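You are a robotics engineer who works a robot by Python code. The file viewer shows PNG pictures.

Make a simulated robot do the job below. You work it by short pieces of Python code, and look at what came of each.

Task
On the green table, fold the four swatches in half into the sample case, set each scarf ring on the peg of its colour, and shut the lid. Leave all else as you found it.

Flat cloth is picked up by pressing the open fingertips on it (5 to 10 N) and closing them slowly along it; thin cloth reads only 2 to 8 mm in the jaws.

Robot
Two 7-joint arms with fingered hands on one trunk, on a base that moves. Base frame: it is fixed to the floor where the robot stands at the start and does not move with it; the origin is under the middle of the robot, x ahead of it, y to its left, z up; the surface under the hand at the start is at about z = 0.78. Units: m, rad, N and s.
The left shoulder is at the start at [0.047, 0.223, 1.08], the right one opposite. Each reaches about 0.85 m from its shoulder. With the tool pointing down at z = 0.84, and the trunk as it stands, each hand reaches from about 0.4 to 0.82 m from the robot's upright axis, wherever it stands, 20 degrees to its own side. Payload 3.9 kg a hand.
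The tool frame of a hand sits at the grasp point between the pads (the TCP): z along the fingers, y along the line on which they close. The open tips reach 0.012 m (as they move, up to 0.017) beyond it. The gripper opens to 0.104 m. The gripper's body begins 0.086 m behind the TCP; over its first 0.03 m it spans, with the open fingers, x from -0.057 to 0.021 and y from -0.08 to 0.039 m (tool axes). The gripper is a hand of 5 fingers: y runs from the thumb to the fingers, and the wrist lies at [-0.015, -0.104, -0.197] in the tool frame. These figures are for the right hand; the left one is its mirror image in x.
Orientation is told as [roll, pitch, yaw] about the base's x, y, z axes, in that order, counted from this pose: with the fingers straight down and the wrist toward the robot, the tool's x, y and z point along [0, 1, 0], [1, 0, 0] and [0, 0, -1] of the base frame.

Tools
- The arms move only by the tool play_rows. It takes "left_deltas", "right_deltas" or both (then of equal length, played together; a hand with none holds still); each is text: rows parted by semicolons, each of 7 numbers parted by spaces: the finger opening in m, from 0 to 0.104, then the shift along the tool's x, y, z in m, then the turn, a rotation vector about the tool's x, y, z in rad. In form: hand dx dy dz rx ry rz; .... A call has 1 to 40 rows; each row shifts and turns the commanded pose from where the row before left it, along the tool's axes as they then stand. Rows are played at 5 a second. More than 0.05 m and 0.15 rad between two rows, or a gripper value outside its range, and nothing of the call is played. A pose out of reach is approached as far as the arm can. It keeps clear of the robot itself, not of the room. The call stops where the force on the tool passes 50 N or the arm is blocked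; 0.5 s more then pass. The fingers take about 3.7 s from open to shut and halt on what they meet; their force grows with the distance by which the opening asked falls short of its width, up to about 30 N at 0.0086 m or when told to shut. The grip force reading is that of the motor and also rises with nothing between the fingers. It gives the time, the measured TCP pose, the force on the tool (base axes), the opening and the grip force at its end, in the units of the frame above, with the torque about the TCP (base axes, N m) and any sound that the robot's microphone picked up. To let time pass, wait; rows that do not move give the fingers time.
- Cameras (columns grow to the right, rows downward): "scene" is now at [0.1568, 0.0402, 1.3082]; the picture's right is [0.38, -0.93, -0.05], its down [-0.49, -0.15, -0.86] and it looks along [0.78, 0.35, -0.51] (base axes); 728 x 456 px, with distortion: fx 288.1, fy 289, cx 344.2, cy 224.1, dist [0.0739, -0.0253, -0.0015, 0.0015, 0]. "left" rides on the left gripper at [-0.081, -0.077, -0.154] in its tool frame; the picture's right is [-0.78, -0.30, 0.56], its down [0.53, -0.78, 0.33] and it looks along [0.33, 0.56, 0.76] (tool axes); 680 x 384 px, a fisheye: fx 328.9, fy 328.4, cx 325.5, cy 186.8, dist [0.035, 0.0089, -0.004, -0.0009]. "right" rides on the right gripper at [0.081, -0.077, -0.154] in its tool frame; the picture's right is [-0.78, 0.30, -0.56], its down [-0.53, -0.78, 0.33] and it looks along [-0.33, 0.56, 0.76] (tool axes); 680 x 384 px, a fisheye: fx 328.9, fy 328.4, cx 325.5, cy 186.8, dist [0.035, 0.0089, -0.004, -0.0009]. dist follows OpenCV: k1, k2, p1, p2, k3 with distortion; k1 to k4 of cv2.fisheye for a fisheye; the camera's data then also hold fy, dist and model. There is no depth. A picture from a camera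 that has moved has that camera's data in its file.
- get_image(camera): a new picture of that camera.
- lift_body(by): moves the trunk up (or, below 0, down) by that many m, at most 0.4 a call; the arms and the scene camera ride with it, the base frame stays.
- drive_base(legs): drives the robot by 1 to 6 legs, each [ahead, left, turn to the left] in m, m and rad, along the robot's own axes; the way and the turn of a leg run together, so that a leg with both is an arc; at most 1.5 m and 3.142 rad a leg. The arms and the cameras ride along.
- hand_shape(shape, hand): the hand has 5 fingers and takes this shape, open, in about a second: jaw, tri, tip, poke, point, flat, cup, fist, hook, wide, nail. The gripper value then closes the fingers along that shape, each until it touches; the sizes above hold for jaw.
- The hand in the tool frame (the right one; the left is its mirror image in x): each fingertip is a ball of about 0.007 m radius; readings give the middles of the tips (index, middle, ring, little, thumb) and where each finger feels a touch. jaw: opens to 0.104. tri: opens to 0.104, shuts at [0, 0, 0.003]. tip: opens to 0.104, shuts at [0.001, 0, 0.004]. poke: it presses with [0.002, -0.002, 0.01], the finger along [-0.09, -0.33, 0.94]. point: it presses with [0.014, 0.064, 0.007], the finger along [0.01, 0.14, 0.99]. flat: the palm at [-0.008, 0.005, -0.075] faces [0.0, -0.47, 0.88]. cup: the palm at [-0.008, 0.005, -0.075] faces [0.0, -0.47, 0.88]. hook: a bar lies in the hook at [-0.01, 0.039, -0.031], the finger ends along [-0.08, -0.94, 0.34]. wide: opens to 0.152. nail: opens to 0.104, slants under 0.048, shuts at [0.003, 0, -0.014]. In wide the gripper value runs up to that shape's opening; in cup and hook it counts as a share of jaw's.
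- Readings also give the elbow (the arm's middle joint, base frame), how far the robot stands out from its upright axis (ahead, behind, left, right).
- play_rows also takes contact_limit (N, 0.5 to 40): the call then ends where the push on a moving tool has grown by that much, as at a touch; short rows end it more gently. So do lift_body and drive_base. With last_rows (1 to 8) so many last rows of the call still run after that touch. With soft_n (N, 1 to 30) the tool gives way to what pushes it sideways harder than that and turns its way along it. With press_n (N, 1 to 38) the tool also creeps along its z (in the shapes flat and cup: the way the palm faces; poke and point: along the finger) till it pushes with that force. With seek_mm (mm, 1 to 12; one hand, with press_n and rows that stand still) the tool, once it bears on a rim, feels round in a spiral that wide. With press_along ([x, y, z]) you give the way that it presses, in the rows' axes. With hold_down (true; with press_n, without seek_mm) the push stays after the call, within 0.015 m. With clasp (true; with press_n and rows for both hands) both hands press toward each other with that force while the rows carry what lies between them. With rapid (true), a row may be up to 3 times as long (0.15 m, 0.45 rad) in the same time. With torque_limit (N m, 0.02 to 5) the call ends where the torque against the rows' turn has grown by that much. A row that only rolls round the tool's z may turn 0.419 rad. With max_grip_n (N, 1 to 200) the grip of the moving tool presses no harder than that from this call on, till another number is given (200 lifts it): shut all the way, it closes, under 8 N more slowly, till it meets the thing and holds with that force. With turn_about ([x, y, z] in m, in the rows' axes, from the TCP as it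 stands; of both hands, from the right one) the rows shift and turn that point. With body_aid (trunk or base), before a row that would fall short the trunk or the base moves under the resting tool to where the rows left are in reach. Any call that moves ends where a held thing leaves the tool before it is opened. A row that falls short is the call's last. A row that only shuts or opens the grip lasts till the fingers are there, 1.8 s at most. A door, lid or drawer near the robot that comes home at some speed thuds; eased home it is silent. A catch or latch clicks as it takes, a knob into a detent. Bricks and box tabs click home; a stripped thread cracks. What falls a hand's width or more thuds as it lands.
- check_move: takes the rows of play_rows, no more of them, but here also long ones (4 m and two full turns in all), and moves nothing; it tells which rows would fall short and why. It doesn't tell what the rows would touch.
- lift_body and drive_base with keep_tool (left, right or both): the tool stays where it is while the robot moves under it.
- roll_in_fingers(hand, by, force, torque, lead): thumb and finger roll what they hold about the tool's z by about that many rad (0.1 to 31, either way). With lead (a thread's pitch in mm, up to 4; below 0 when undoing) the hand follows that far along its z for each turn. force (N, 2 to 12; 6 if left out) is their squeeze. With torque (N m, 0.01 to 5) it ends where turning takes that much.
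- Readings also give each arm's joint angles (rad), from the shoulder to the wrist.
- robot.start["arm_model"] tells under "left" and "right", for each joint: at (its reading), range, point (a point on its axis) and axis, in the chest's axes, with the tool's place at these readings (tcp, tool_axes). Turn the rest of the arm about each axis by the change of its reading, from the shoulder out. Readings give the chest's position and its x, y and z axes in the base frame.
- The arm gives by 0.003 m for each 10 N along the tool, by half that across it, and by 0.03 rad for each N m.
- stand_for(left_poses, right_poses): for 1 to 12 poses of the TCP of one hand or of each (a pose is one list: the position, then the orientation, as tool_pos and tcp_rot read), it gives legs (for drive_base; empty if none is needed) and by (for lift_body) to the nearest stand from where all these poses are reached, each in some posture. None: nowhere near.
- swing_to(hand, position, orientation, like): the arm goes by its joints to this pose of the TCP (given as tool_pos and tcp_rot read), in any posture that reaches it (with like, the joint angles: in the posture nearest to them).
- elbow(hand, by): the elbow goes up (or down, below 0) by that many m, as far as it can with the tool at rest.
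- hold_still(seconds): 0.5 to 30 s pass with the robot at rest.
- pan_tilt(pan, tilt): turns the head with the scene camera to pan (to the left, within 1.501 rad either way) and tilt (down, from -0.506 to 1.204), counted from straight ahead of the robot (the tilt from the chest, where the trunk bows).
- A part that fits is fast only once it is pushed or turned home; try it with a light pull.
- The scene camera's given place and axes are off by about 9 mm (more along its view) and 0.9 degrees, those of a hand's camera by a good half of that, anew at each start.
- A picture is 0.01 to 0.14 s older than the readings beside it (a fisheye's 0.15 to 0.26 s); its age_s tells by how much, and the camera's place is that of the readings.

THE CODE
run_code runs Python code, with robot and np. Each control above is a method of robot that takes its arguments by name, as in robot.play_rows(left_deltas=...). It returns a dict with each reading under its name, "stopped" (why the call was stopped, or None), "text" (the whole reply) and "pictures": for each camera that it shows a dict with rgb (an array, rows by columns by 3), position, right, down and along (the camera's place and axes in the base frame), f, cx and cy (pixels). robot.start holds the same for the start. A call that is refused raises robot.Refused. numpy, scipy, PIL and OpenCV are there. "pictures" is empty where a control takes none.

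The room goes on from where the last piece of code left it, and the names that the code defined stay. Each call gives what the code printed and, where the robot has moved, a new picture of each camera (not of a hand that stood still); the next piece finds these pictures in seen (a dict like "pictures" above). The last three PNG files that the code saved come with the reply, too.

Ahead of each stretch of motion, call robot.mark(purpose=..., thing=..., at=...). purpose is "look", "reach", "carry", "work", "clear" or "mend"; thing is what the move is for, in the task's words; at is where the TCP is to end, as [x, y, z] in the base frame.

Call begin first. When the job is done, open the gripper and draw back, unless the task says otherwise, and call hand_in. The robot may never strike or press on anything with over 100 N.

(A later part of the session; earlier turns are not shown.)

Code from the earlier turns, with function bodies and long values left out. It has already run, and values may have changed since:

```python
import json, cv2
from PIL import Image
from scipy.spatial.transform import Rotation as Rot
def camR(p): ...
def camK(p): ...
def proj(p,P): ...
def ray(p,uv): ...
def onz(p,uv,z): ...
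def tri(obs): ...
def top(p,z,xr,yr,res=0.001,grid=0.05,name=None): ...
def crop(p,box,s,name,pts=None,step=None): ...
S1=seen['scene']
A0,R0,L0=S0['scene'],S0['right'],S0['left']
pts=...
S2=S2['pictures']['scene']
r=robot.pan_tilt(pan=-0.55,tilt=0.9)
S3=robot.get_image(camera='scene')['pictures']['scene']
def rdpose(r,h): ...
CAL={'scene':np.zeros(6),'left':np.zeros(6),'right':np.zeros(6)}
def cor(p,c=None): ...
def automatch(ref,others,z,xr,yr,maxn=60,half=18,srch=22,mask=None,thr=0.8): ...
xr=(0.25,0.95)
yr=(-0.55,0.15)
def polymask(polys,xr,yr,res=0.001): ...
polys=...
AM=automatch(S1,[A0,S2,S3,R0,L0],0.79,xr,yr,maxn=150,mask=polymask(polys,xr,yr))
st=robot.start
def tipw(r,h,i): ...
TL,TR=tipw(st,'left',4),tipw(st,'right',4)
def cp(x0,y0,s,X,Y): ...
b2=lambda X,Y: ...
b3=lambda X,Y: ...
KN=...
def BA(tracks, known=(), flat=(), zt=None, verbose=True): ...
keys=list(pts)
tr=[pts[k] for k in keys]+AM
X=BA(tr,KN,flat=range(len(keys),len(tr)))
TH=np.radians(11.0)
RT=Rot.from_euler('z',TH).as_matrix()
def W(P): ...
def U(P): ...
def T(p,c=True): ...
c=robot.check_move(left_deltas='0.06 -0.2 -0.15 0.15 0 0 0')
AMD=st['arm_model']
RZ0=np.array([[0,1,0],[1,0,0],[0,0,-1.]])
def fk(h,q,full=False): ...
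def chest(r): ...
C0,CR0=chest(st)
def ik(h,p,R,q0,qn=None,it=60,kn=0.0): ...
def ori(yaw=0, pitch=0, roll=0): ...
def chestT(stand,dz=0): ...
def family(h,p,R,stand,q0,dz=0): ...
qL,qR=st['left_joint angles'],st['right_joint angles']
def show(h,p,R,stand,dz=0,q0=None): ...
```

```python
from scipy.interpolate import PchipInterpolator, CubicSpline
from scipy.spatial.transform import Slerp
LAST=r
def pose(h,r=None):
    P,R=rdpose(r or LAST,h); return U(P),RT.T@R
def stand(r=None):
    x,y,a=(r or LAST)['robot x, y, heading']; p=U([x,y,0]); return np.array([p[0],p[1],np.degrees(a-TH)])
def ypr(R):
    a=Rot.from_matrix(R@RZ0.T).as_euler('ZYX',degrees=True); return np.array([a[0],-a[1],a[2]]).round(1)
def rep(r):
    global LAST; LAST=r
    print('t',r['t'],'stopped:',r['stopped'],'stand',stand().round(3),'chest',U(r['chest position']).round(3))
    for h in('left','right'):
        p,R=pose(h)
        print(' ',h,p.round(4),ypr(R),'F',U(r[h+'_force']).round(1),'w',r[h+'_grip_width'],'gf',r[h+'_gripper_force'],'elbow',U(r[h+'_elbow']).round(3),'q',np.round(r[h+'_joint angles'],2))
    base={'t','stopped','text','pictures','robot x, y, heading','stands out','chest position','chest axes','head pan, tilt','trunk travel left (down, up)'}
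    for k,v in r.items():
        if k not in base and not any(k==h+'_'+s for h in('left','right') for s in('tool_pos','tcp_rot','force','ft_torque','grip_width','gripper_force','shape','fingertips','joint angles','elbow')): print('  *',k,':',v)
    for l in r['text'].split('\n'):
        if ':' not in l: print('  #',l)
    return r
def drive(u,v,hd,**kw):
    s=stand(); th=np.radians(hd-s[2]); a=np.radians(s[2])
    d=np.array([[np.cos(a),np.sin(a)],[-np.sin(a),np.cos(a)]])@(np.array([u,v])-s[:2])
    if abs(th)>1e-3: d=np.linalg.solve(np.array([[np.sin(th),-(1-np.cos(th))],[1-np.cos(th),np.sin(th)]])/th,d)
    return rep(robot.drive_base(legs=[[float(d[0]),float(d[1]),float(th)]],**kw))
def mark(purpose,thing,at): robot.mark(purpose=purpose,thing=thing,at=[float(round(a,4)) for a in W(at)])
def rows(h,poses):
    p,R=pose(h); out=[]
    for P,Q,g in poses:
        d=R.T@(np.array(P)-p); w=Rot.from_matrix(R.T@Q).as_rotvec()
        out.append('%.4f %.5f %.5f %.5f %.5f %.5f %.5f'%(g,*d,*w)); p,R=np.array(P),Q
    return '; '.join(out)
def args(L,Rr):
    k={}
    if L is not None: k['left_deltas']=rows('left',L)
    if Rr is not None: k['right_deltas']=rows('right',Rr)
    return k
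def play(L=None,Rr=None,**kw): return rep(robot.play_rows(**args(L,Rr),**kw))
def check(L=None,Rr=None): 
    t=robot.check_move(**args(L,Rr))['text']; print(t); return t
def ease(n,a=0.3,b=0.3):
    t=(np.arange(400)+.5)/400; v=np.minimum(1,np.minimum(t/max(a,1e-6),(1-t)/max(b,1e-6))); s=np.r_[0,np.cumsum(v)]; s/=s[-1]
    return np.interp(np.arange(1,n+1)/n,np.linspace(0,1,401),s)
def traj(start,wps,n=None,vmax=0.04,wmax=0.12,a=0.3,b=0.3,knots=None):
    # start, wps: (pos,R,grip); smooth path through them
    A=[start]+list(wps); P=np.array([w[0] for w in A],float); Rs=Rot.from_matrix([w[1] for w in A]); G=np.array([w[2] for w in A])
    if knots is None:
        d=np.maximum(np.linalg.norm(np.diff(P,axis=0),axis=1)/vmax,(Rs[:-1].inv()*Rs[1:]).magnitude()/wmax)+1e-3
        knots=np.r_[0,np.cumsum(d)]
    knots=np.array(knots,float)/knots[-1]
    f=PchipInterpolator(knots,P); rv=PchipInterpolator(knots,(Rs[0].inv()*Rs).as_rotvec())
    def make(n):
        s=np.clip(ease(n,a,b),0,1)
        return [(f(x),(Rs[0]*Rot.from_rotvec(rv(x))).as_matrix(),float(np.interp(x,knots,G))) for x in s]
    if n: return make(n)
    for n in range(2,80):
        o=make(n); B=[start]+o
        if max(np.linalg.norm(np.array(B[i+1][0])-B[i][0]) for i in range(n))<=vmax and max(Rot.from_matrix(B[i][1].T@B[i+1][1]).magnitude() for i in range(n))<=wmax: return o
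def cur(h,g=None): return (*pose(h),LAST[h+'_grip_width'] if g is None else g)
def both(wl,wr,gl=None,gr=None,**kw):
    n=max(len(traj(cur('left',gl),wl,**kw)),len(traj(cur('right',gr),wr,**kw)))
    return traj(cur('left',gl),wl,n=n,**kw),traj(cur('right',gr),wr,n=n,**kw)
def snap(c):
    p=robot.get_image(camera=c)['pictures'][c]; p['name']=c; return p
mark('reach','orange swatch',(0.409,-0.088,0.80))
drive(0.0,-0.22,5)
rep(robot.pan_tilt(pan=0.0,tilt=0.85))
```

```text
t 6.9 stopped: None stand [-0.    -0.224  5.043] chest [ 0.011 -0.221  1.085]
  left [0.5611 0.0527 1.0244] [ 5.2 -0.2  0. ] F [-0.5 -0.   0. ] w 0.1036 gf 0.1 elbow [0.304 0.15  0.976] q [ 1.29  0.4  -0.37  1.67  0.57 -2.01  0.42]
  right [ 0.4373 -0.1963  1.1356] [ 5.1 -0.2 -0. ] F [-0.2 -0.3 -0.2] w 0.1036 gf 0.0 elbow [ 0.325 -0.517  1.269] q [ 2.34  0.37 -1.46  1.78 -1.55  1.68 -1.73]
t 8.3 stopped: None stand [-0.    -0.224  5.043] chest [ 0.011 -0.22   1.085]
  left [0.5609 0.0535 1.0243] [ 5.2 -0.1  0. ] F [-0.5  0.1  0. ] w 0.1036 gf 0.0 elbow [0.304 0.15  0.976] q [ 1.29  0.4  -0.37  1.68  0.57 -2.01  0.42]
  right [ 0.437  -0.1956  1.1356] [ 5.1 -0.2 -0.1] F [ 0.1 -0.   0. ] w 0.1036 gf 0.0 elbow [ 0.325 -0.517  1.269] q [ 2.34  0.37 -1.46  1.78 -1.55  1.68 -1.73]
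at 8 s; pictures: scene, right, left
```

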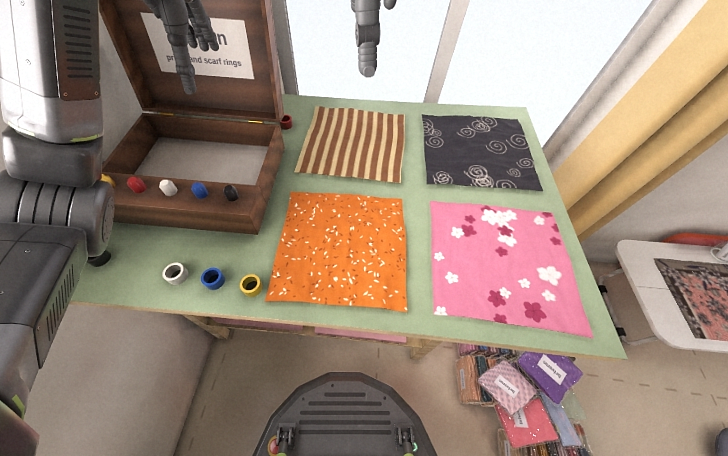

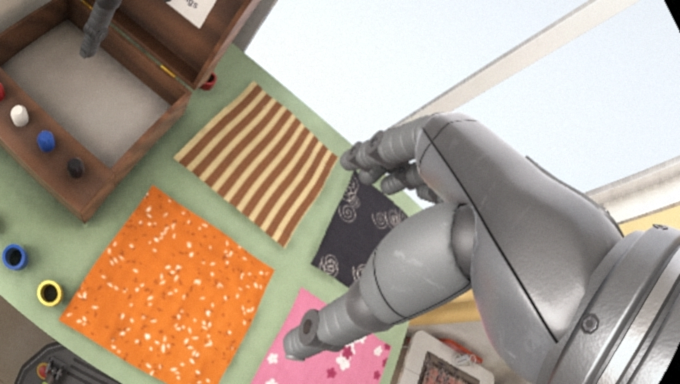

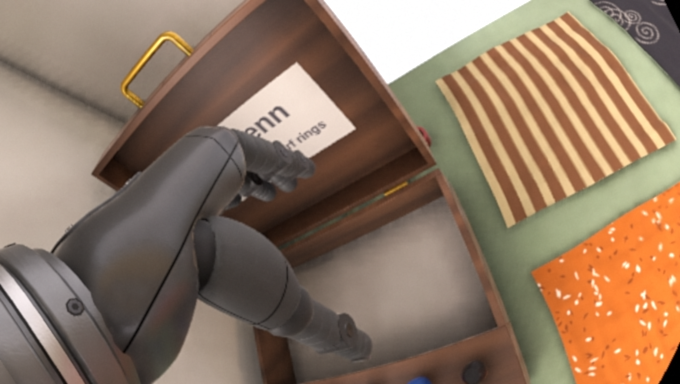

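```python
S4,R1,L1=snap('scene'),snap('right'),snap('left')
AM=automatch(S1,[A0,S2,S3,R0,L0,S4,R1,L1],0.786,xr,yr,maxn=150,mask=polymask(polys,xr,yr))
print(len(AM),[sum(any(q is p for q,_ in o) for o in AM) for p in (A0,S2,S3,R0,L0,S4,R1,L1)])
pts.pop('case_blt',None); keys=list(pts); tr=[pts[k] for k in keys]+AM
X=BA(tr,KN,flat=range(len(keys),len(tr)))
for k,P in zip(keys,X): print(k,U(P))
top(T(S4),0.786,(0.22,0.92),(-0.65,0.4),name='a.png')
def pair(c,yawline=0,s=0.175,yaw=15,pitch=0,roll=3,g=0.045):
    c=np.array(c,float); d=np.array([-np.sin(np.radians(yawline)),np.cos(np.radians(yawline)),0])*s/2
    Rl=Rot.from_euler('z',yawline,degrees=True).as_matrix()@Rot.from_euler('y',-pitch,degrees=True).as_matrix()
    return (c+d,Rl@ori(-yaw,0,-roll),g),(c-d,Rl@ori(yaw,0,roll),g)
co=np.array([0.409,-0.176,0.0])
for yaw,roll in((15,3),(12,3),(18,3),(20,4)):
    a,b=pair(co+[0,0,0.83],yaw=yaw,roll=roll)
    a1,b1=pair(co+[0.01,0,0.90],yaw=yaw,roll=roll,s=0.21,g=0.06)
    L,Rr=both([a1,a],[b1,b]); print(yaw,roll,len(L)); check(L,Rr)
```

```text
102 [70, 44, 102, 54, 26, 101, 60, 33]
scene [-0.0053  0.0083 -0.0041  0.0013  0.0014 -0.0068] [0.0007 0.0009 0.0009 0.0013 0.0015 0.0015]
left [-0.0001 -0.0025 -0.0004 -0.0045  0.005   0.004 ] [0.0012 0.0013 0.0015 0.0023 0.0029 0.0022]
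right [-0.001   0.003   0.0041 -0.0026 -0.0028  0.0021] [0.0012 0.0012 0.0011 0.0023 0.0021 0.0019]
plane 0.7873285417891621 0.0017132920176984954 med px 0.09246316108223596
str_nl [ 0.5835 -0.0514  0.7863]
str_fl [ 0.825  -0.0643  0.7882]
str_nr [ 0.5709 -0.2861  0.7951]
or_fl [ 0.5251 -0.0541  0.7863]
or_nl [ 0.2846 -0.0573  0.7878]
case_brt [ 0.6636 -0.0109  0.8487]
case_frt [ 0.4148 -0.0103  0.8467]
case_frb [ 0.4131 -0.0101  0.7871]
case_flt [0.4129 0.2929 0.8538]
floor_bl [0.6601 0.291  0.7869]
shelf_br [ 0.4847 -0.0027  0.8477]
label_br [0.72   0.0427 0.9136]
label_tr [0.7425 0.0431 1.013 ]
blackpeg [0.4519 0.0306 0.8687]
ring_w [0.317  0.1058 0.8012]
ring_b [0.3138 0.0392 0.802 ]
ring_y [ 0.3076 -0.0296  0.8012]
handle_r [0.7579 0.1035 1.112 ]
case_inbr [ 0.6555 -0.004   0.8488]
ring_k [0.3377 0.2523 0.8049]
15 3 12
every row is in reach
left fingertips at the last pose, as now bent (base frame): [[0.475, -0.02, 0.829], [0.477, -0.003, 0.827], [0.479, 0.014, 0.83], [0.477, 0.03, 0.848], [0.359, -0.006, 0.829]]
right fingertips at the last pose, as now bent (base frame): [[0.5, -0.15, 0.828], [0.509, -0.165, 0.826], [0.516, -0.18, 0.83], [0.521, -0.195, 0.848], [0.398, -0.207, 0.829]]
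12 3 12
every row is in reach
left fingertips at the last pose, as now bent (base frame): [[0.476, -0.017, 0.829], [0.477, 0.0, 0.827], [0.478, 0.017, 0.83], [0.475, 0.033, 0.848], [0.359, -0.009, 0.829]]
right fingertips at the last pose, as now bent (base frame): [[0.502, -0.153, 0.828], [0.51, -0.168, 0.827], [0.516, -0.184, 0.83], [0.521, -0.199, 0.848], [0.397, -0.204, 0.829]]
18 3 12
every row is in reach
left fingertips at the last pose, as now bent (base frame): [[0.474, -0.023, 0.829], [0.477, -0.006, 0.827], [0.48, 0.011, 0.83], [0.479, 0.027, 0.848], [0.359, -0.003, 0.829]]
right fingertips at the last pose, as now bent (base frame): [[0.498, -0.148, 0.828], [0.508, -0.162, 0.826], [0.516, -0.177, 0.829], [0.522, -0.192, 0.848], [0.399, -0.21, 0.829]]
20 4 12
every row is in reach
left fingertips at the last pose, as now bent (base frame): [[0.474, -0.025, 0.829], [0.478, -0.008, 0.826], [0.481, 0.008, 0.829], [0.481, 0.025, 0.847], [0.359, -0.001, 0.829]]
right fingertips at the last pose, as now bent (base frame): [[0.498, -0.146, 0.828], [0.507, -0.16, 0.826], [0.516, -0.175, 0.829], [0.523, -0.19, 0.847], [0.4, -0.212, 0.829]]
at 8 s; pictures: scene, a.png
```

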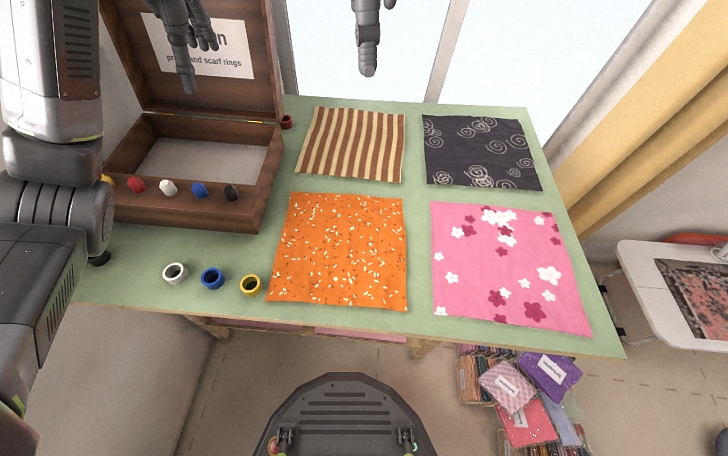

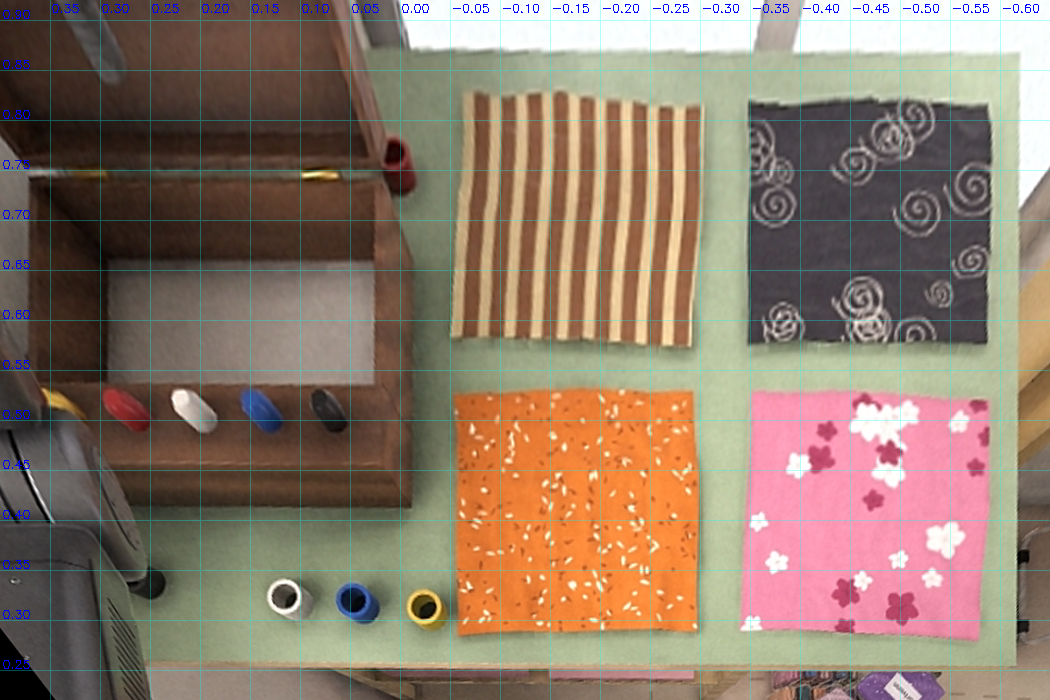

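```python
for yaw,roll,s in((0,0,0.12),(0,0,0.175),(6,0,0.175),(10,0,0.175)):
    a,b=pair(co+[0,0,0.83],yaw=yaw,roll=roll,s=s)
    L,Rr=both([a],[b]); print(yaw,roll,s,robot.check_move(**args(L,Rr))['text'][:400].split('left fingertips at')[0])
def sim(h,poses,every=2):
    C,CR=chest(LAST); C=U(C); CR=RT.T@CR; q=np.array(LAST[h+'_joint angles'])
    for i,(p,R,g) in enumerate(poses):
        q,e=ik(h,CR.T@(p-C),CR.T@R,q); t,Rt,P,A=fk(h,q,True)
        if i%every==0 or i==len(poses)-1: print('  ',h,i,np.round(p,3),'elbow',(C+CR@P[3]).round(3),q.round(2),round(e,4))
a,b=pair(co+[0,0,0.83]); a1,b1=pair(co+[0.01,0,0.90],s=0.21,g=0.06)
L,Rr=both([a1,a],[b1,b]); sim('left',L); sim('right',Rr)
crop(A0,(330,120,420,180),10,'a.png',pts=proj(cor(A0),[L0['position']]),step=10)
```

```text
0 0 0.12 every row is in reach

0 0 0.175 every row is in reach

6 0 0.175 every row is in reach

10 0 0.175 every row is in reach

   left 0 [0.556 0.05  1.023] elbow [0.302 0.15  0.974] [ 1.28  0.4  -0.37  1.69  0.58 -2.01  0.42] 0.0
   left 2 [0.519 0.021 1.01 ] elbow [0.288 0.169 0.964] [ 1.24  0.47 -0.42  1.86  0.75 -2.01  0.52] 0.0
   left 4 [ 0.467 -0.023  0.976] elbow [0.269 0.172 0.932] [ 1.11  0.49 -0.44  2.09  0.84 -2.    0.6 ] 0.0
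   left 6 [ 0.431 -0.056  0.929] elbow [0.245 0.167 0.895] [ 0.96  0.48 -0.48  2.24  0.81 -1.95  0.63] 0.0
   left 8 [ 0.414 -0.079  0.876] elbow [0.215 0.165 0.862] [ 0.81  0.48 -0.57  2.31  0.68 -1.85  0.65] 0.0
   left 10 [ 0.409 -0.088  0.835] elbow [0.189 0.166 0.844] [ 0.71  0.5  -0.63  2.31  0.58 -1.75  0.65] 0.0
   left 11 [ 0.409 -0.088  0.83 ] elbow [0.186 0.167 0.842] [ 0.7   0.5  -0.64  2.3   0.57 -1.74  0.65] 0.0001
   right 0 [ 0.437 -0.2    1.131] elbow [ 0.327 -0.521  1.265] [ 2.33  0.38 -1.47  1.8  -1.56  1.66 -1.73] 0.0001
   right 2 [ 0.435 -0.229  1.091] elbow [ 0.329 -0.56   1.239] [ 2.26  0.51 -1.49  1.97 -1.61  1.59 -1.73] 0.0
   right 4 [ 0.431 -0.262  1.021] elbow [ 0.326 -0.608  1.194] [ 2.14  0.68 -1.55  2.18 -1.75  1.47 -1.72] 0.0
   right 6 [ 0.424 -0.278  0.948] elbow [ 0.324 -0.632  1.153] [ 2.    0.77 -1.65  2.31 -1.95  1.37 -1.68] 0.0
   right 8 [ 0.416 -0.278  0.876] elbow [ 0.334 -0.63   1.114] [ 1.85  0.76 -1.76  2.36 -2.21  1.32 -1.58] 0.0
   right 10 [ 0.41  -0.265  0.835] elbow [ 0.347 -0.613  1.09 ] [ 1.76  0.7  -1.83  2.35 -2.36  1.33 -1.5 ] 0.0
   right 11 [ 0.409 -0.263  0.83 ] elbow [ 0.349 -0.61   1.086] [ 1.74  0.69 -1.83  2.35 -2.37  1.33 -1.49] 0.0001
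at 8 s; pictures: scene, a.png
```

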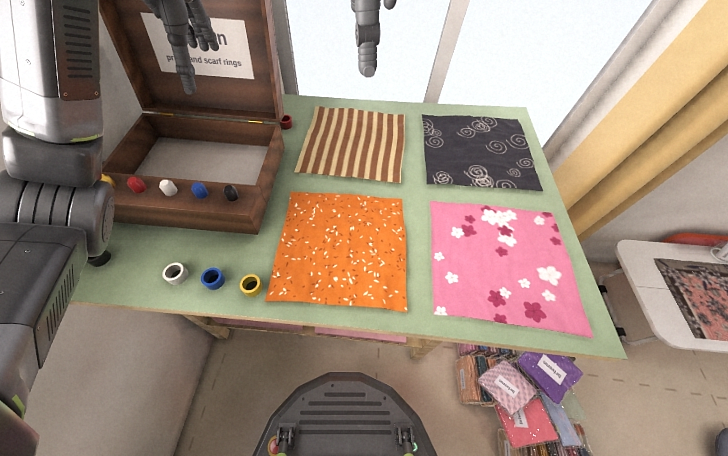

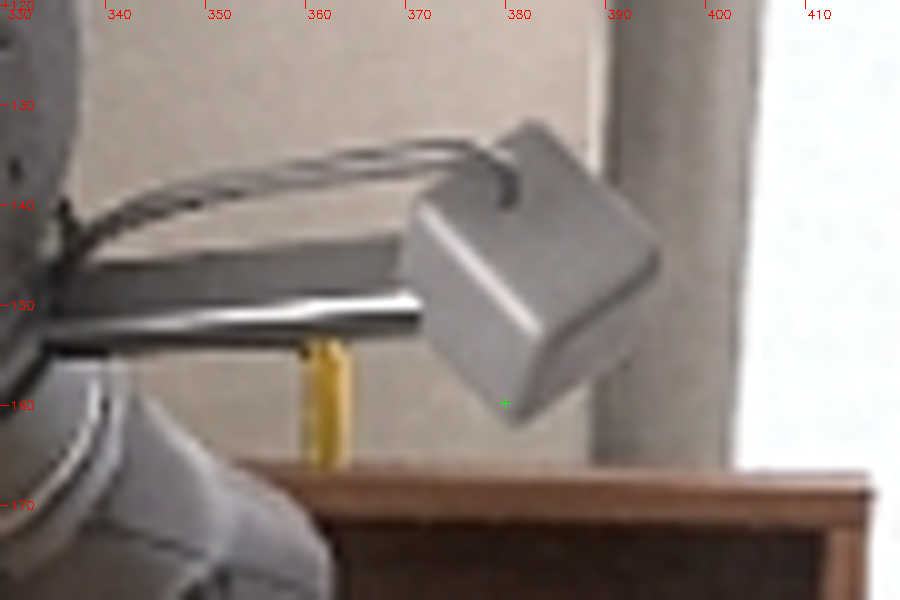

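```python
co=np.array([0.4075,-0.176,0.0])
a,b=pair(co+[0,0,0.812]); a1,b1=pair(co+[0.01,0,0.90],s=0.21,g=0.045)
L,Rr=both([a1,a],[b1,b])
mark('reach','orange swatch',a[0])
r=play(L,Rr)
print(r['left_fingertips'],r['right_fingertips'])
```

```text
t 11.9 stopped: None stand [-0.    -0.224  5.043] chest [ 0.01  -0.221  1.085]
  left [ 0.4073 -0.0891  0.8133] [-14.9   0.1  -2.9] F [-0.1 -0.2 -0.6] w 0.0439 gf 0.0 elbow [0.197 0.219 0.898] q [ 0.89  0.7  -0.93  2.3   0.64 -1.54  0.88]
  right [ 0.4074 -0.2637  0.8131] [15.2 -0.   3. ] F [ 0.   0.  -0.2] w 0.0454 gf 0.2 elbow [ 0.349 -0.61   1.075] q [ 1.7   0.69 -1.85  2.34 -2.44  1.32 -1.47]
  * left joints allow a turn about the tool's z of : [4.014, -1.745]
  * right joints allow a turn about the tool's z of : [5.061, -0.873]
[[-0.0057, 0.0286, 0.0043], [0.0103, 0.0303, 0.0041], [0.0269, 0.0309, 0.0003], [0.0429, 0.0319, -0.0128], [0.0004, -0.0308, 0.0027]] [[0.0065, 0.0293, 0.0033], [-0.0109, 0.0304, 0.0032], [-0.0271, 0.0298, -0.0005], [-0.0433, 0.0318, -0.0121], [-0.0008, -0.0296, 0.0029]]
at 12 s; pictures: scene, right, left
```

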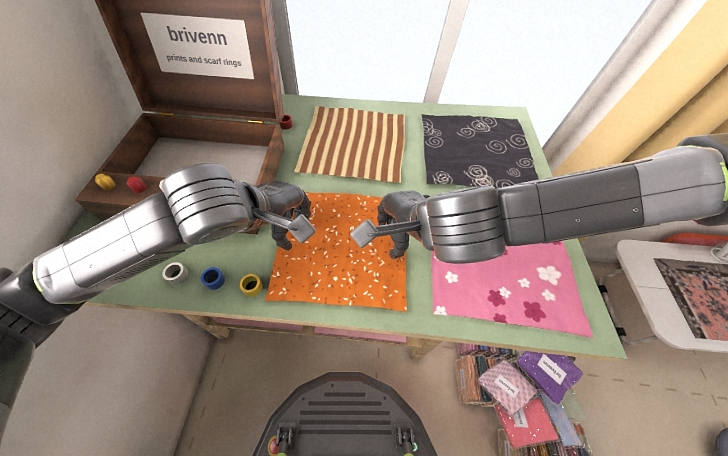

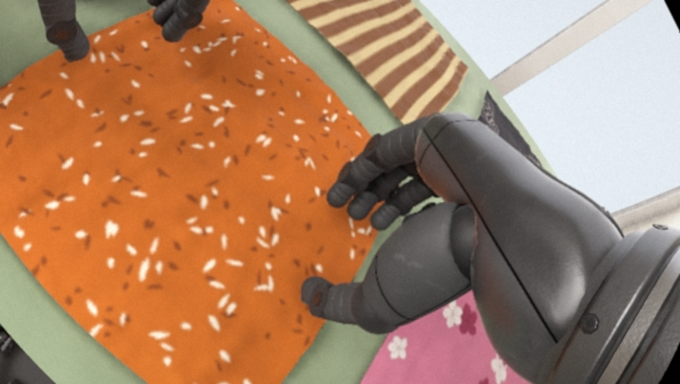

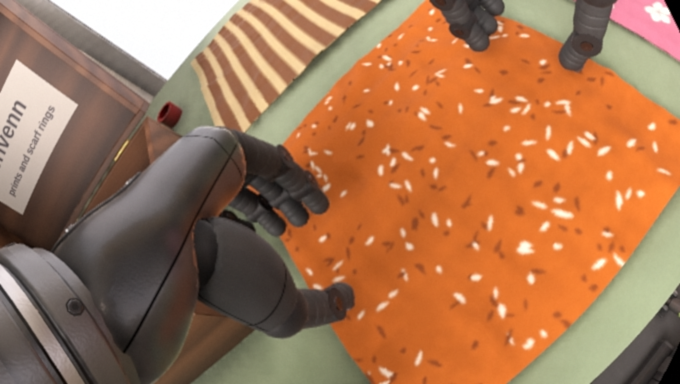

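```python
S5,R2,L2=snap('scene'),snap('right'),snap('left')
AM=automatch(S1,[A0,S2,S3,R0,L0,S4,R1,L1,R2,L2],0.787,xr,yr,maxn=150,mask=polymask(polys,xr,yr),srch=12)
print(len(AM),[sum(any(q is p for q,_ in o) for o in AM) for p in (A0,S2,S3,R0,L0,S4,R1,L1,R2,L2)])
tr=[pts[k] for k in keys]+AM
X=BA(tr,KN,flat=range(len(keys),len(tr)))
for k,P in zip(keys,X): print(k,U(P))
ims=[top(T(p),0.787,(0.26,0.56),(-0.33,-0.02),res=0.0007) for p in(S4,L2,R2)]
Image.fromarray(np.hstack(ims)).save('a.png')
```

```text
102 [59, 45, 102, 52, 6, 101, 61, 20, 34, 30]
scene [-0.0052  0.008  -0.004   0.0008  0.0018 -0.0062] [0.0007 0.0009 0.0009 0.0012 0.0014 0.0013]
left [ 0.0011 -0.0027 -0.0015 -0.0035  0.0021  0.0052] [0.001  0.001  0.0011 0.0021 0.0021 0.0017]
right [-0.002   0.0025  0.0046 -0.0045 -0.0015  0.0015] [0.001  0.0009 0.001  0.0016 0.0016 0.0016]
plane 0.787697544342197 0.0013217711813053846 med px 0.06397826976893839
str_nl [ 0.5831 -0.0517  0.7866]
str_fl [ 0.8249 -0.0649  0.7881]
str_nr [ 0.5705 -0.2866  0.7944]
or_fl [ 0.5248 -0.0543  0.7866]
or_nl [ 0.2846 -0.0574  0.7879]
case_brt [ 0.6631 -0.0113  0.8489]
case_frt [ 0.4146 -0.0105  0.847 ]
case_frb [ 0.4129 -0.0104  0.7875]
case_flt [0.4127 0.2921 0.8545]
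floor_bl [0.659  0.2896 0.7879]
shelf_br [ 0.4844 -0.0029  0.8481]
label_br [0.7194 0.0421 0.9139]
label_tr [0.7423 0.0422 1.0129]
blackpeg [0.4517 0.0303 0.8693]
ring_w [0.3172 0.1057 0.8011]
ring_b [0.314  0.0391 0.8019]
ring_y [ 0.3076 -0.0297  0.8012]
handle_r [0.7589 0.1029 1.112 ]
case_inbr [ 0.655  -0.0044  0.8492]
ring_k [0.3376 0.2516 0.8057]
at 12 s; pictures: a.png
```

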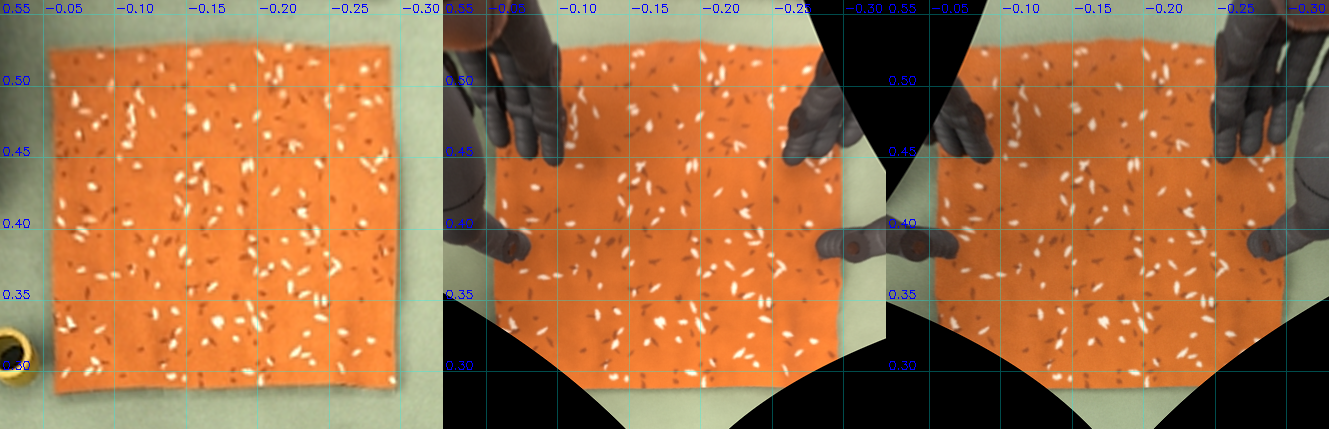

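```python
def pinch(g0=0.045,down=0.010,n=7,still=5,step=0.005):
    rr=['%.4f 0 0 %.4f 0 0 0'%(g0,down/2)]*2+['%.4f 0 0 0 0 0 0'%g0]*still
    g=g0
    while g>1e-6:
        g=max(0,g-step); rr.append('%.4f 0 0 0 0 0 0'%g)
    rr+=['0 0 0 0 0 0 0']*2
    s='; '.join(rr)
    return rep(robot.play_rows(left_deltas=s,right_deltas=s,press_n=n))
mark('work','orange swatch',(0.4075,-0.0885,0.796))
r=pinch()
print(r['left_fingertips'],r['right_fingertips'])
```

```text
t 15.2 stopped: stopped in row 12 (right hand): the held thing left the tool; the commanded pose is now the measured one stand [-0.    -0.224  5.043] chest [ 0.01  -0.221  1.084]
  left [ 0.4077 -0.091   0.7915] [-14.9   0.6  -2.8] F [-0.1 -0.1 -0.6] w 0.0186 gf 17.7 elbow [0.187 0.219 0.889] q [ 0.84  0.7  -0.96  2.28  0.57 -1.48  0.88]
  right [ 0.4089 -0.2616  0.7914] [15.3  0.6  2.9] F [ 0.   0.1 -0.2] w 0.0168 gf 22.9 elbow [ 0.351 -0.606  1.059] q [ 1.65  0.68 -1.88  2.32 -2.52  1.31 -1.46]
  * left_mean force : [0.86, -0.05, 5.4]
  * right_mean force : [1.11, 0.05, 5.21]
  * left joints allow a turn about the tool's z of : [4.014, -0.698]
  * right joints allow a turn about the tool's z of : [5.061, -0.873]
  * stopped in row 12 (right hand) : the held thing left the tool; the commanded pose is now the measured one
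[[-0.0064, 0.0106, 0.0025], [0.0113, 0.0137, 0.0021], [0.0276, 0.0152, -0.0001], [0.0434, 0.017, -0.0121], [-0.0008, 0.0021, -0.0036]] [[0.0055, 0.0099, 0.0014], [-0.0116, 0.0174, 0.0022], [-0.0264, 0.0147, 0.0006], [-0.0427, 0.0163, -0.0113], [0.001, 0.0003, -0.0022]]
at 15 s; pictures: scene, right, left
```

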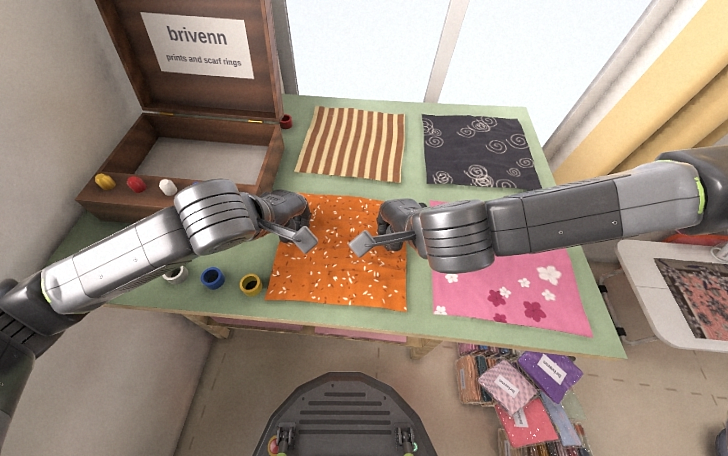

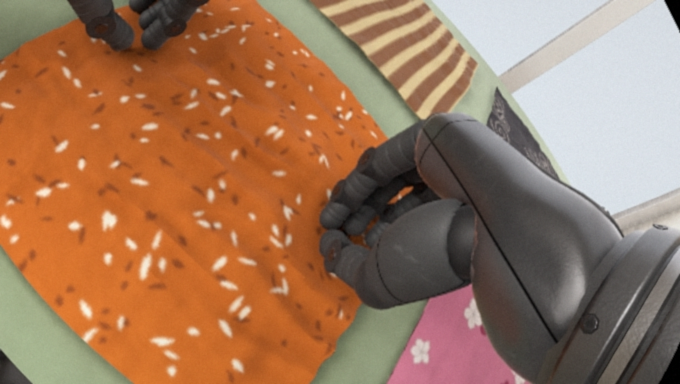

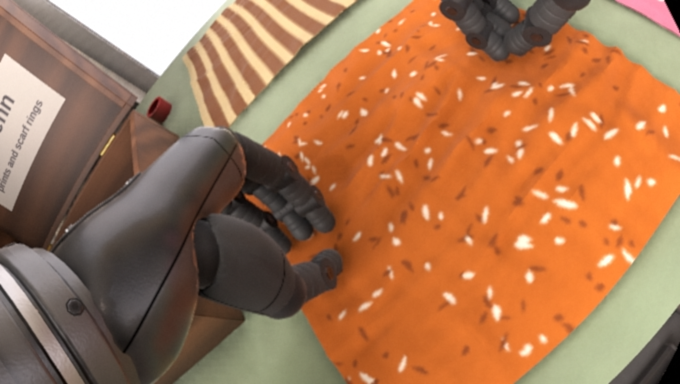

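```python
print(r['text'])
S6,R3,L3=snap('scene'),snap('right'),snap('left')
crop(R3,(240,110,480,340),4,'a.png'); crop(L3,(190,110,430,340),4,'b.png')
ims=[top(T(p),0.787,(0.26,0.56),(-0.33,-0.02),res=0.0007) for p in(S6,L3,R3)]
Image.fromarray(np.hstack(ims)).save('c.png')
```

```text
t: 15.2
left_tool_pos: [0.4176, -0.0115, 0.7915]
left_tcp_rot: [-0.049, -0.011, -0.068]
left_force: [-0.1, -0.1, -0.6]
left_mean force: [0.86, -0.05, 5.4]
left_ft_torque: [-0.01, -0.06, 0.01]
left_grip_width: 0.0186
left_gripper_force: 17.7
left_shape: jaw
left_fingertips: [[-0.0064, 0.0106, 0.0025], [0.0113, 0.0137, 0.0021], [0.0276, 0.0152, -0.0001], [0.0434, 0.017, -0.0121], [-0.0008, 0.0021, -0.0036]]
left_joint angles: [0.836, 0.705, -0.956, 2.283, 0.571, -1.482, 0.876]
left_elbow: [0.142, 0.251, 0.889]
right_tool_pos: [0.4513, -0.1788, 0.7914]
right_tcp_rot: [0.051, -0.01, 0.459]
right_force: [0.0, 0.1, -0.2]
right_mean force: [1.11, 0.05, 5.21]
right_ft_torque: [0.0, -0.02, 0.0]
right_grip_width: 0.0168
right_gripper_force: 22.9
right_shape: jaw
right_fingertips: [[0.0055, 0.0099, 0.0014], [-0.0116, 0.0174, 0.0022], [-0.0264, 0.0147, 0.0006], [-0.0427, 0.0163, -0.0113], [0.001, 0.0003, -0.0022]]
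right_joint angles: [1.648, 0.677, -1.883, 2.32, -2.52, 1.312, -1.457]
right_elbow: [0.46, -0.528, 1.059]
left joints allow a turn about the tool's z of: [4.014, -0.698]
right joints allow a turn about the tool's z of: [5.061, -0.873]
trunk travel left (down, up): [-0.201, 0.19]
robot x, y, heading: [0.0425, -0.2197, 0.28]
stands out: [0.48, 0.41, 0.5, 0.48]
chest position: [0.0522, -0.215, 1.0842]
chest axes: [[0.9525, 0.2748, -0.1313], [-0.2772, 0.9608, -0.0001], [0.1262, 0.0365, 0.9913]]
head pan, tilt: [-0.002, 0.852]
stopped in row 12 (right hand): the held thing left the tool; the commanded pose is now the measured one
at 15 s; pictures: a.png, b.png, c.png
```

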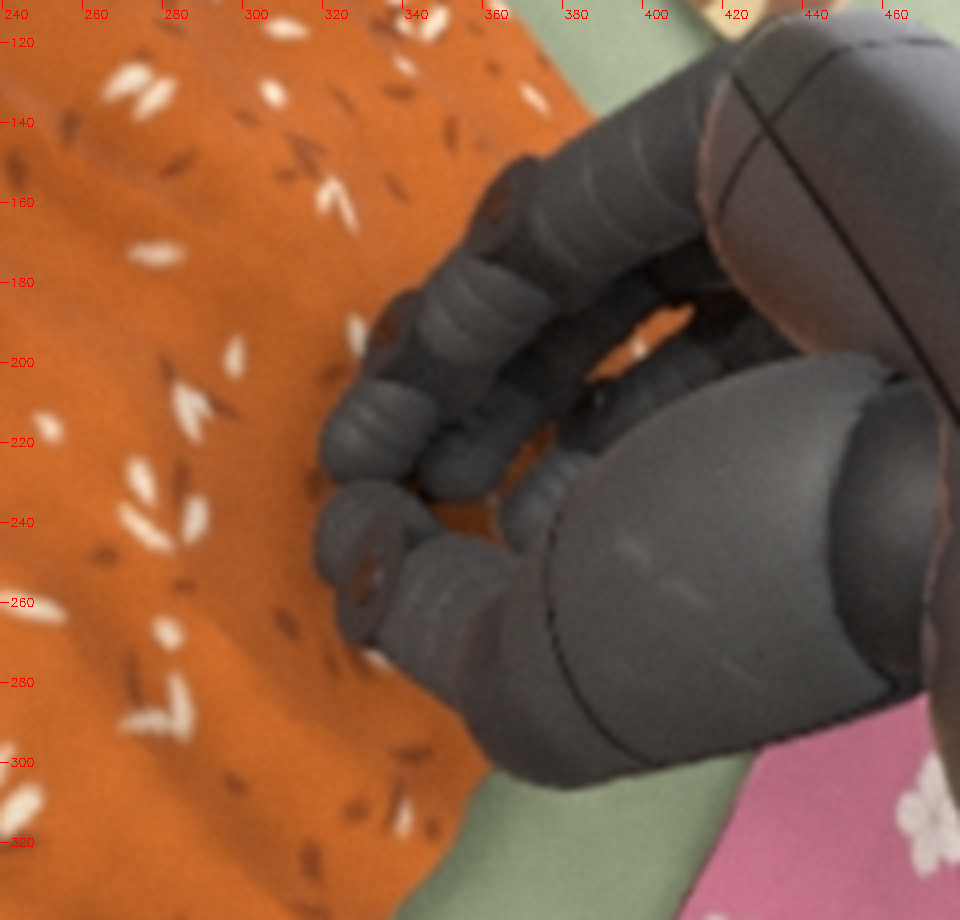

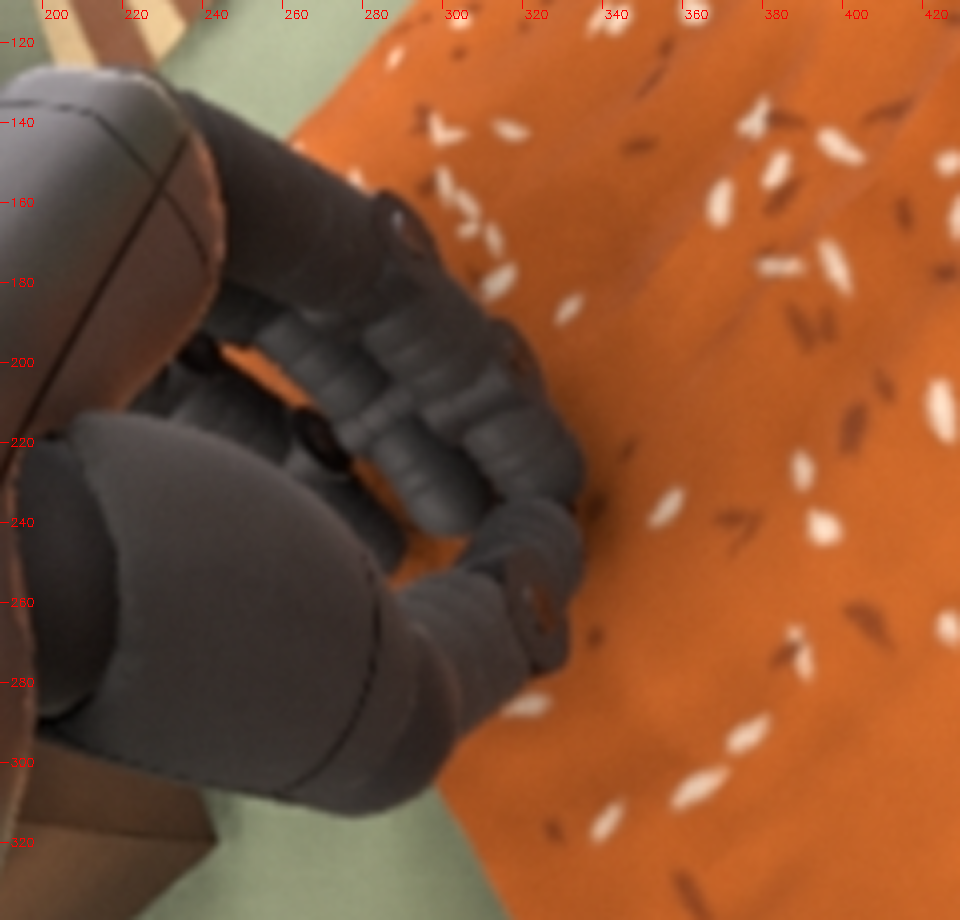

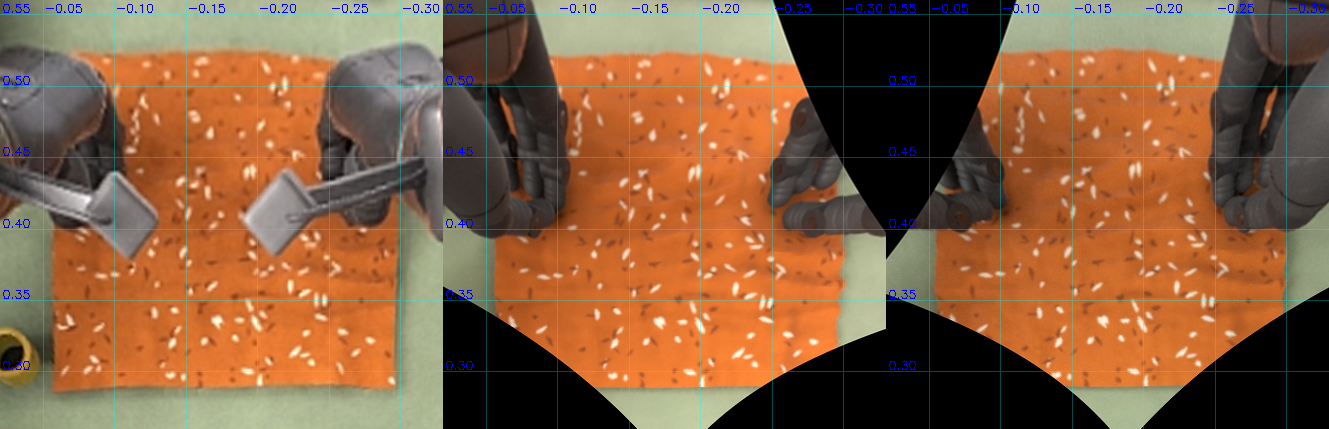

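```python
def sweep(pa,pb,zs,xr,yr,res=0.001,win=5):
    best=None;S=[]
    for z in zs:
        a,b=[cv2.cvtColor(top(T(p),z,xr,yr,res,grid=0),cv2.COLOR_RGB2GRAY).astype(np.float32) for p in(pa,pb)]
        g=lambda x:cv2.GaussianBlur(x,(0,0),win)
        a-=g(a);b-=g(b); S.append(g(a*b)/np.sqrt(g(a*a)*g(b*b)+1))
    S=np.array(S); return np.array(zs)[S.argmax(0)],S.max(0)
zs=np.arange(0.772,0.805,0.0005)
out=[]
for pa,pb in((L2,R2),(L3,R3)):
    Z,Q=sweep(pa,pb,zs,(0.28,0.54),(-0.31,-0.04))
    print(np.where(Q>0.75,Z,np.nan)[10::20,15::20].round(4))
    c=cv2.applyColorMap(np.clip((Z-0.776)/0.02*255,0,255).astype(np.uint8),cv2.COLORMAP_JET)[...,::-1].copy(); c[Q<0.7]=0; out.append(cv2.resize(c,None,fx=2,fy=2))
Image.fromarray(np.hstack(out)).save('a.png')
```

```text
[[   nan    nan    nan    nan 0.7925    nan    nan 0.785  0.787  0.805     nan    nan    nan]
 [   nan    nan    nan    nan 0.7885 0.7875    nan 0.785  0.7855 0.788     nan    nan    nan]
 [   nan    nan    nan 0.7895 0.7885 0.788  0.7865 0.7865 0.787     nan    nan    nan    nan]
 [   nan    nan    nan 0.7875 0.789  0.7875 0.787  0.787  0.7865    nan    nan    nan    nan]
 [   nan    nan    nan 0.786  0.7875 0.787     nan 0.7895 0.7885 0.786     nan    nan    nan]
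 [   nan 0.7865 0.7865    nan 0.7885 0.7875 0.786  0.7885 0.787  0.784  0.785  0.787  0.787 ]
 [   nan 0.7875 0.7875 0.787  0.7875 0.788  0.787  0.787  0.786  0.7855 0.7865 0.789     nan]
 [   nan    nan    nan 0.7865 0.787  0.788  0.7885 0.786  0.7865 0.7875 0.7875    nan    nan]
 [   nan 0.789  0.7865 0.7865 0.7875 0.788  0.789  0.7865 0.786  0.7895 0.7885 0.787     nan]
 [0.789  0.788     nan 0.787  0.7865 0.7885 0.7885 0.7875 0.7875 0.7885 0.788  0.7855    nan]
 [   nan    nan 0.79   0.7875 0.7855 0.7855 0.7855 0.7875 0.7875 0.7875 0.7875    nan    nan]
 [0.7735    nan    nan    nan 0.786  0.7855 0.786  0.786  0.786  0.787     nan    nan    nan]
 [   nan    nan    nan    nan    nan 0.786  0.786  0.7865 0.7865    nan    nan    nan    nan]]
[[   nan    nan    nan    nan    nan 0.805  0.805  0.805  0.8045    nan    nan    nan    nan]
 [   nan    nan    nan    nan    nan    nan    nan    nan    nan    nan    nan    nan    nan]
 [   nan    nan    nan    nan    nan    nan    nan    nan    nan    nan    nan    nan    nan]
 [   nan    nan    nan    nan    nan    nan 0.786     nan    nan    nan    nan    nan    nan]
 [   nan    nan    nan    nan    nan    nan    nan    nan    nan    nan    nan    nan    nan]
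 [   nan    nan    nan    nan    nan    nan 0.7865 0.791     nan 0.7815    nan    nan    nan]
 [   nan    nan    nan    nan    nan 0.7895    nan 0.7855    nan 0.7835    nan    nan    nan]
 [   nan    nan    nan    nan    nan 0.7895    nan    nan    nan    nan    nan    nan    nan]
 [   nan    nan    nan    nan    nan    nan    nan    nan    nan 0.793     nan 0.7865    nan]
 [0.7875    nan    nan    nan 0.787  0.7895 0.791  0.788  0.7895 0.791  0.7895 0.785     nan]
 [   nan    nan    nan    nan 0.7865 0.786  0.7855 0.7875 0.789  0.7885 0.788     nan    nan]
 [   nan    nan    nan    nan    nan 0.786  0.7855 0.785  0.785  0.787     nan    nan    nan]
 [   nan    nan    nan    nan    nan    nan 0.784  0.786     nan    nan    nan    nan    nan]]
at 15 s; pictures: a.png
```

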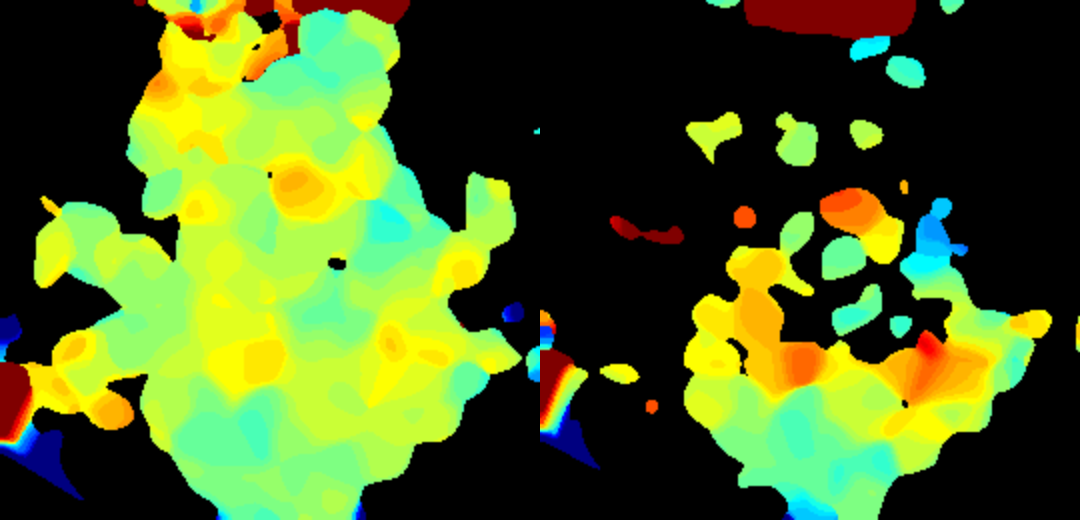

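```python
co=np.array([0.404,-0.176,0.0])
def pairp(c,yawline=0,s=0.175,yaw=15,pitch=0,roll=3,g=0.045,tp=0):
    a,b=pair(c,yawline,s,yaw,pitch,roll,g); Q=Rot.from_euler('x',tp,degrees=True).as_matrix()
    return (a[0],a[1]@Q,g),(b[0],b[1]@Q,g)
a,b=pairp(co+[0,0,0.797],g=0.07,tp=-4)
print(a[0]+a[1]@[0,-0.04,0],a[0]+a[1]@[0,0.04,0],ypr(a[1]))
```

```text
[ 0.3654 -0.0783  0.7942] [ 0.4426 -0.0987  0.7998] [-14.8   4.   -3. ]
at 15 s; pictures: none, as the robot has not moved
```

```python
mark('mend','orange swatch',a[0])
a1,b1=pairp(co+[0,0,0.807],g=0.07,tp=-4); a2,b2=pairp(co+[0,0,0.801],g=0.07,tp=-4)
L=traj(cur('left',0.07),[a1],n=4)+[a1]*3+traj(a1,[a2],n=3); Rr=traj(cur('right',0.07),[b1],n=4)+[b1]*3+traj(b1,[b2],n=3)
r=play(L,Rr); print(r['left_fingertips'],r['right_fingertips'])
s='; '.join(['0.07 0 0 0 0 0 0']*7)
r=rep(robot.play_rows(left_deltas=s,right_deltas=s,press_n=6,hold_down=True)); print(r['left_fingertips'],r['right_fingertips'],r['left_ft_torque'],r['right_ft_torque'])
```

```text
t 17.7 stopped: None stand [-0.    -0.224  5.043] chest [ 0.01  -0.221  1.084]
  left [ 0.404  -0.0883  0.8014] [-14.8   4.   -3.2] F [-0.6 -0.2 -0.2] w 0.0716 gf 0.0 elbow [0.178 0.227 0.89 ] q [ 0.81  0.74 -0.94  2.34  0.53 -1.45  0.89]
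  right [ 0.4043 -0.2632  0.8015] [14.7  3.9  3. ] F [0.  0.2 0.3] w 0.0701 gf 0.1 elbow [ 0.349 -0.609  1.058] q [ 1.64  0.69 -1.88  2.38 -2.59  1.37 -1.41]
  * left joints allow a turn about the tool's z of : [4.014, -0.698]
  * right joints allow a turn about the tool's z of : [5.061, -1.047]
[[-0.0065, 0.0419, 0.0044], [0.0112, 0.0418, 0.0037], [0.0274, 0.043, 0.0006], [0.0423, 0.0416, -0.0115], [0.001, -0.0424, 0.0024]] [[0.006, 0.0421, 0.0044], [-0.0107, 0.0425, 0.0038], [-0.0269, 0.0421, -0.0002], [-0.0409, 0.0426, -0.0122], [-0.0001, -0.0433, 0.0027]]
t 19.4 stopped: None stand [-0.    -0.224  5.043] chest [ 0.009 -0.221  1.085]
  left [ 0.4042 -0.0893  0.7945] [-14.8   3.7  -3.2] F [-0.   0.5  6.1] w 0.0705 gf 0.1 elbow [0.176 0.226 0.888] q [ 0.8   0.74 -0.95  2.32  0.52 -1.44  0.89]
  right [ 0.4042 -0.2627  0.7945] [14.8  3.6  3.1] F [ 0.6 -0.8  6.3] w 0.0698 gf 0.0 elbow [ 0.349 -0.608  1.054] q [ 1.63  0.68 -1.89  2.36 -2.6   1.36 -1.41]
  * left_mean force : [0.05, -0.02, 3.75]
  * left_still pressing with : 6
  * right_mean force : [0.38, -0.3, 3.68]
  * right_still pressing with : 6
  * left joints allow a turn about the tool's z of : [4.014, -0.698]
  * right joints allow a turn about the tool's z of : [5.061, -1.047]
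[[-0.0065, 0.0419, 0.0044], [0.0112, 0.0418, 0.0037], [0.0274, 0.043, 0.0006], [0.0423, 0.0416, -0.0115], [0.001, -0.0424, 0.0024]] [[0.006, 0.0421, 0.0044], [-0.0107, 0.0425, 0.0038], [-0.0269, 0.0421, -0.0002], [-0.0409, 0.0426, -0.0122], [-0.0017, -0.0425, 0.003]] [0.02, 0.31, -0.02] [-0.11, 0.26, 0.05]
at 19 s; pictures: scene, right, left
```

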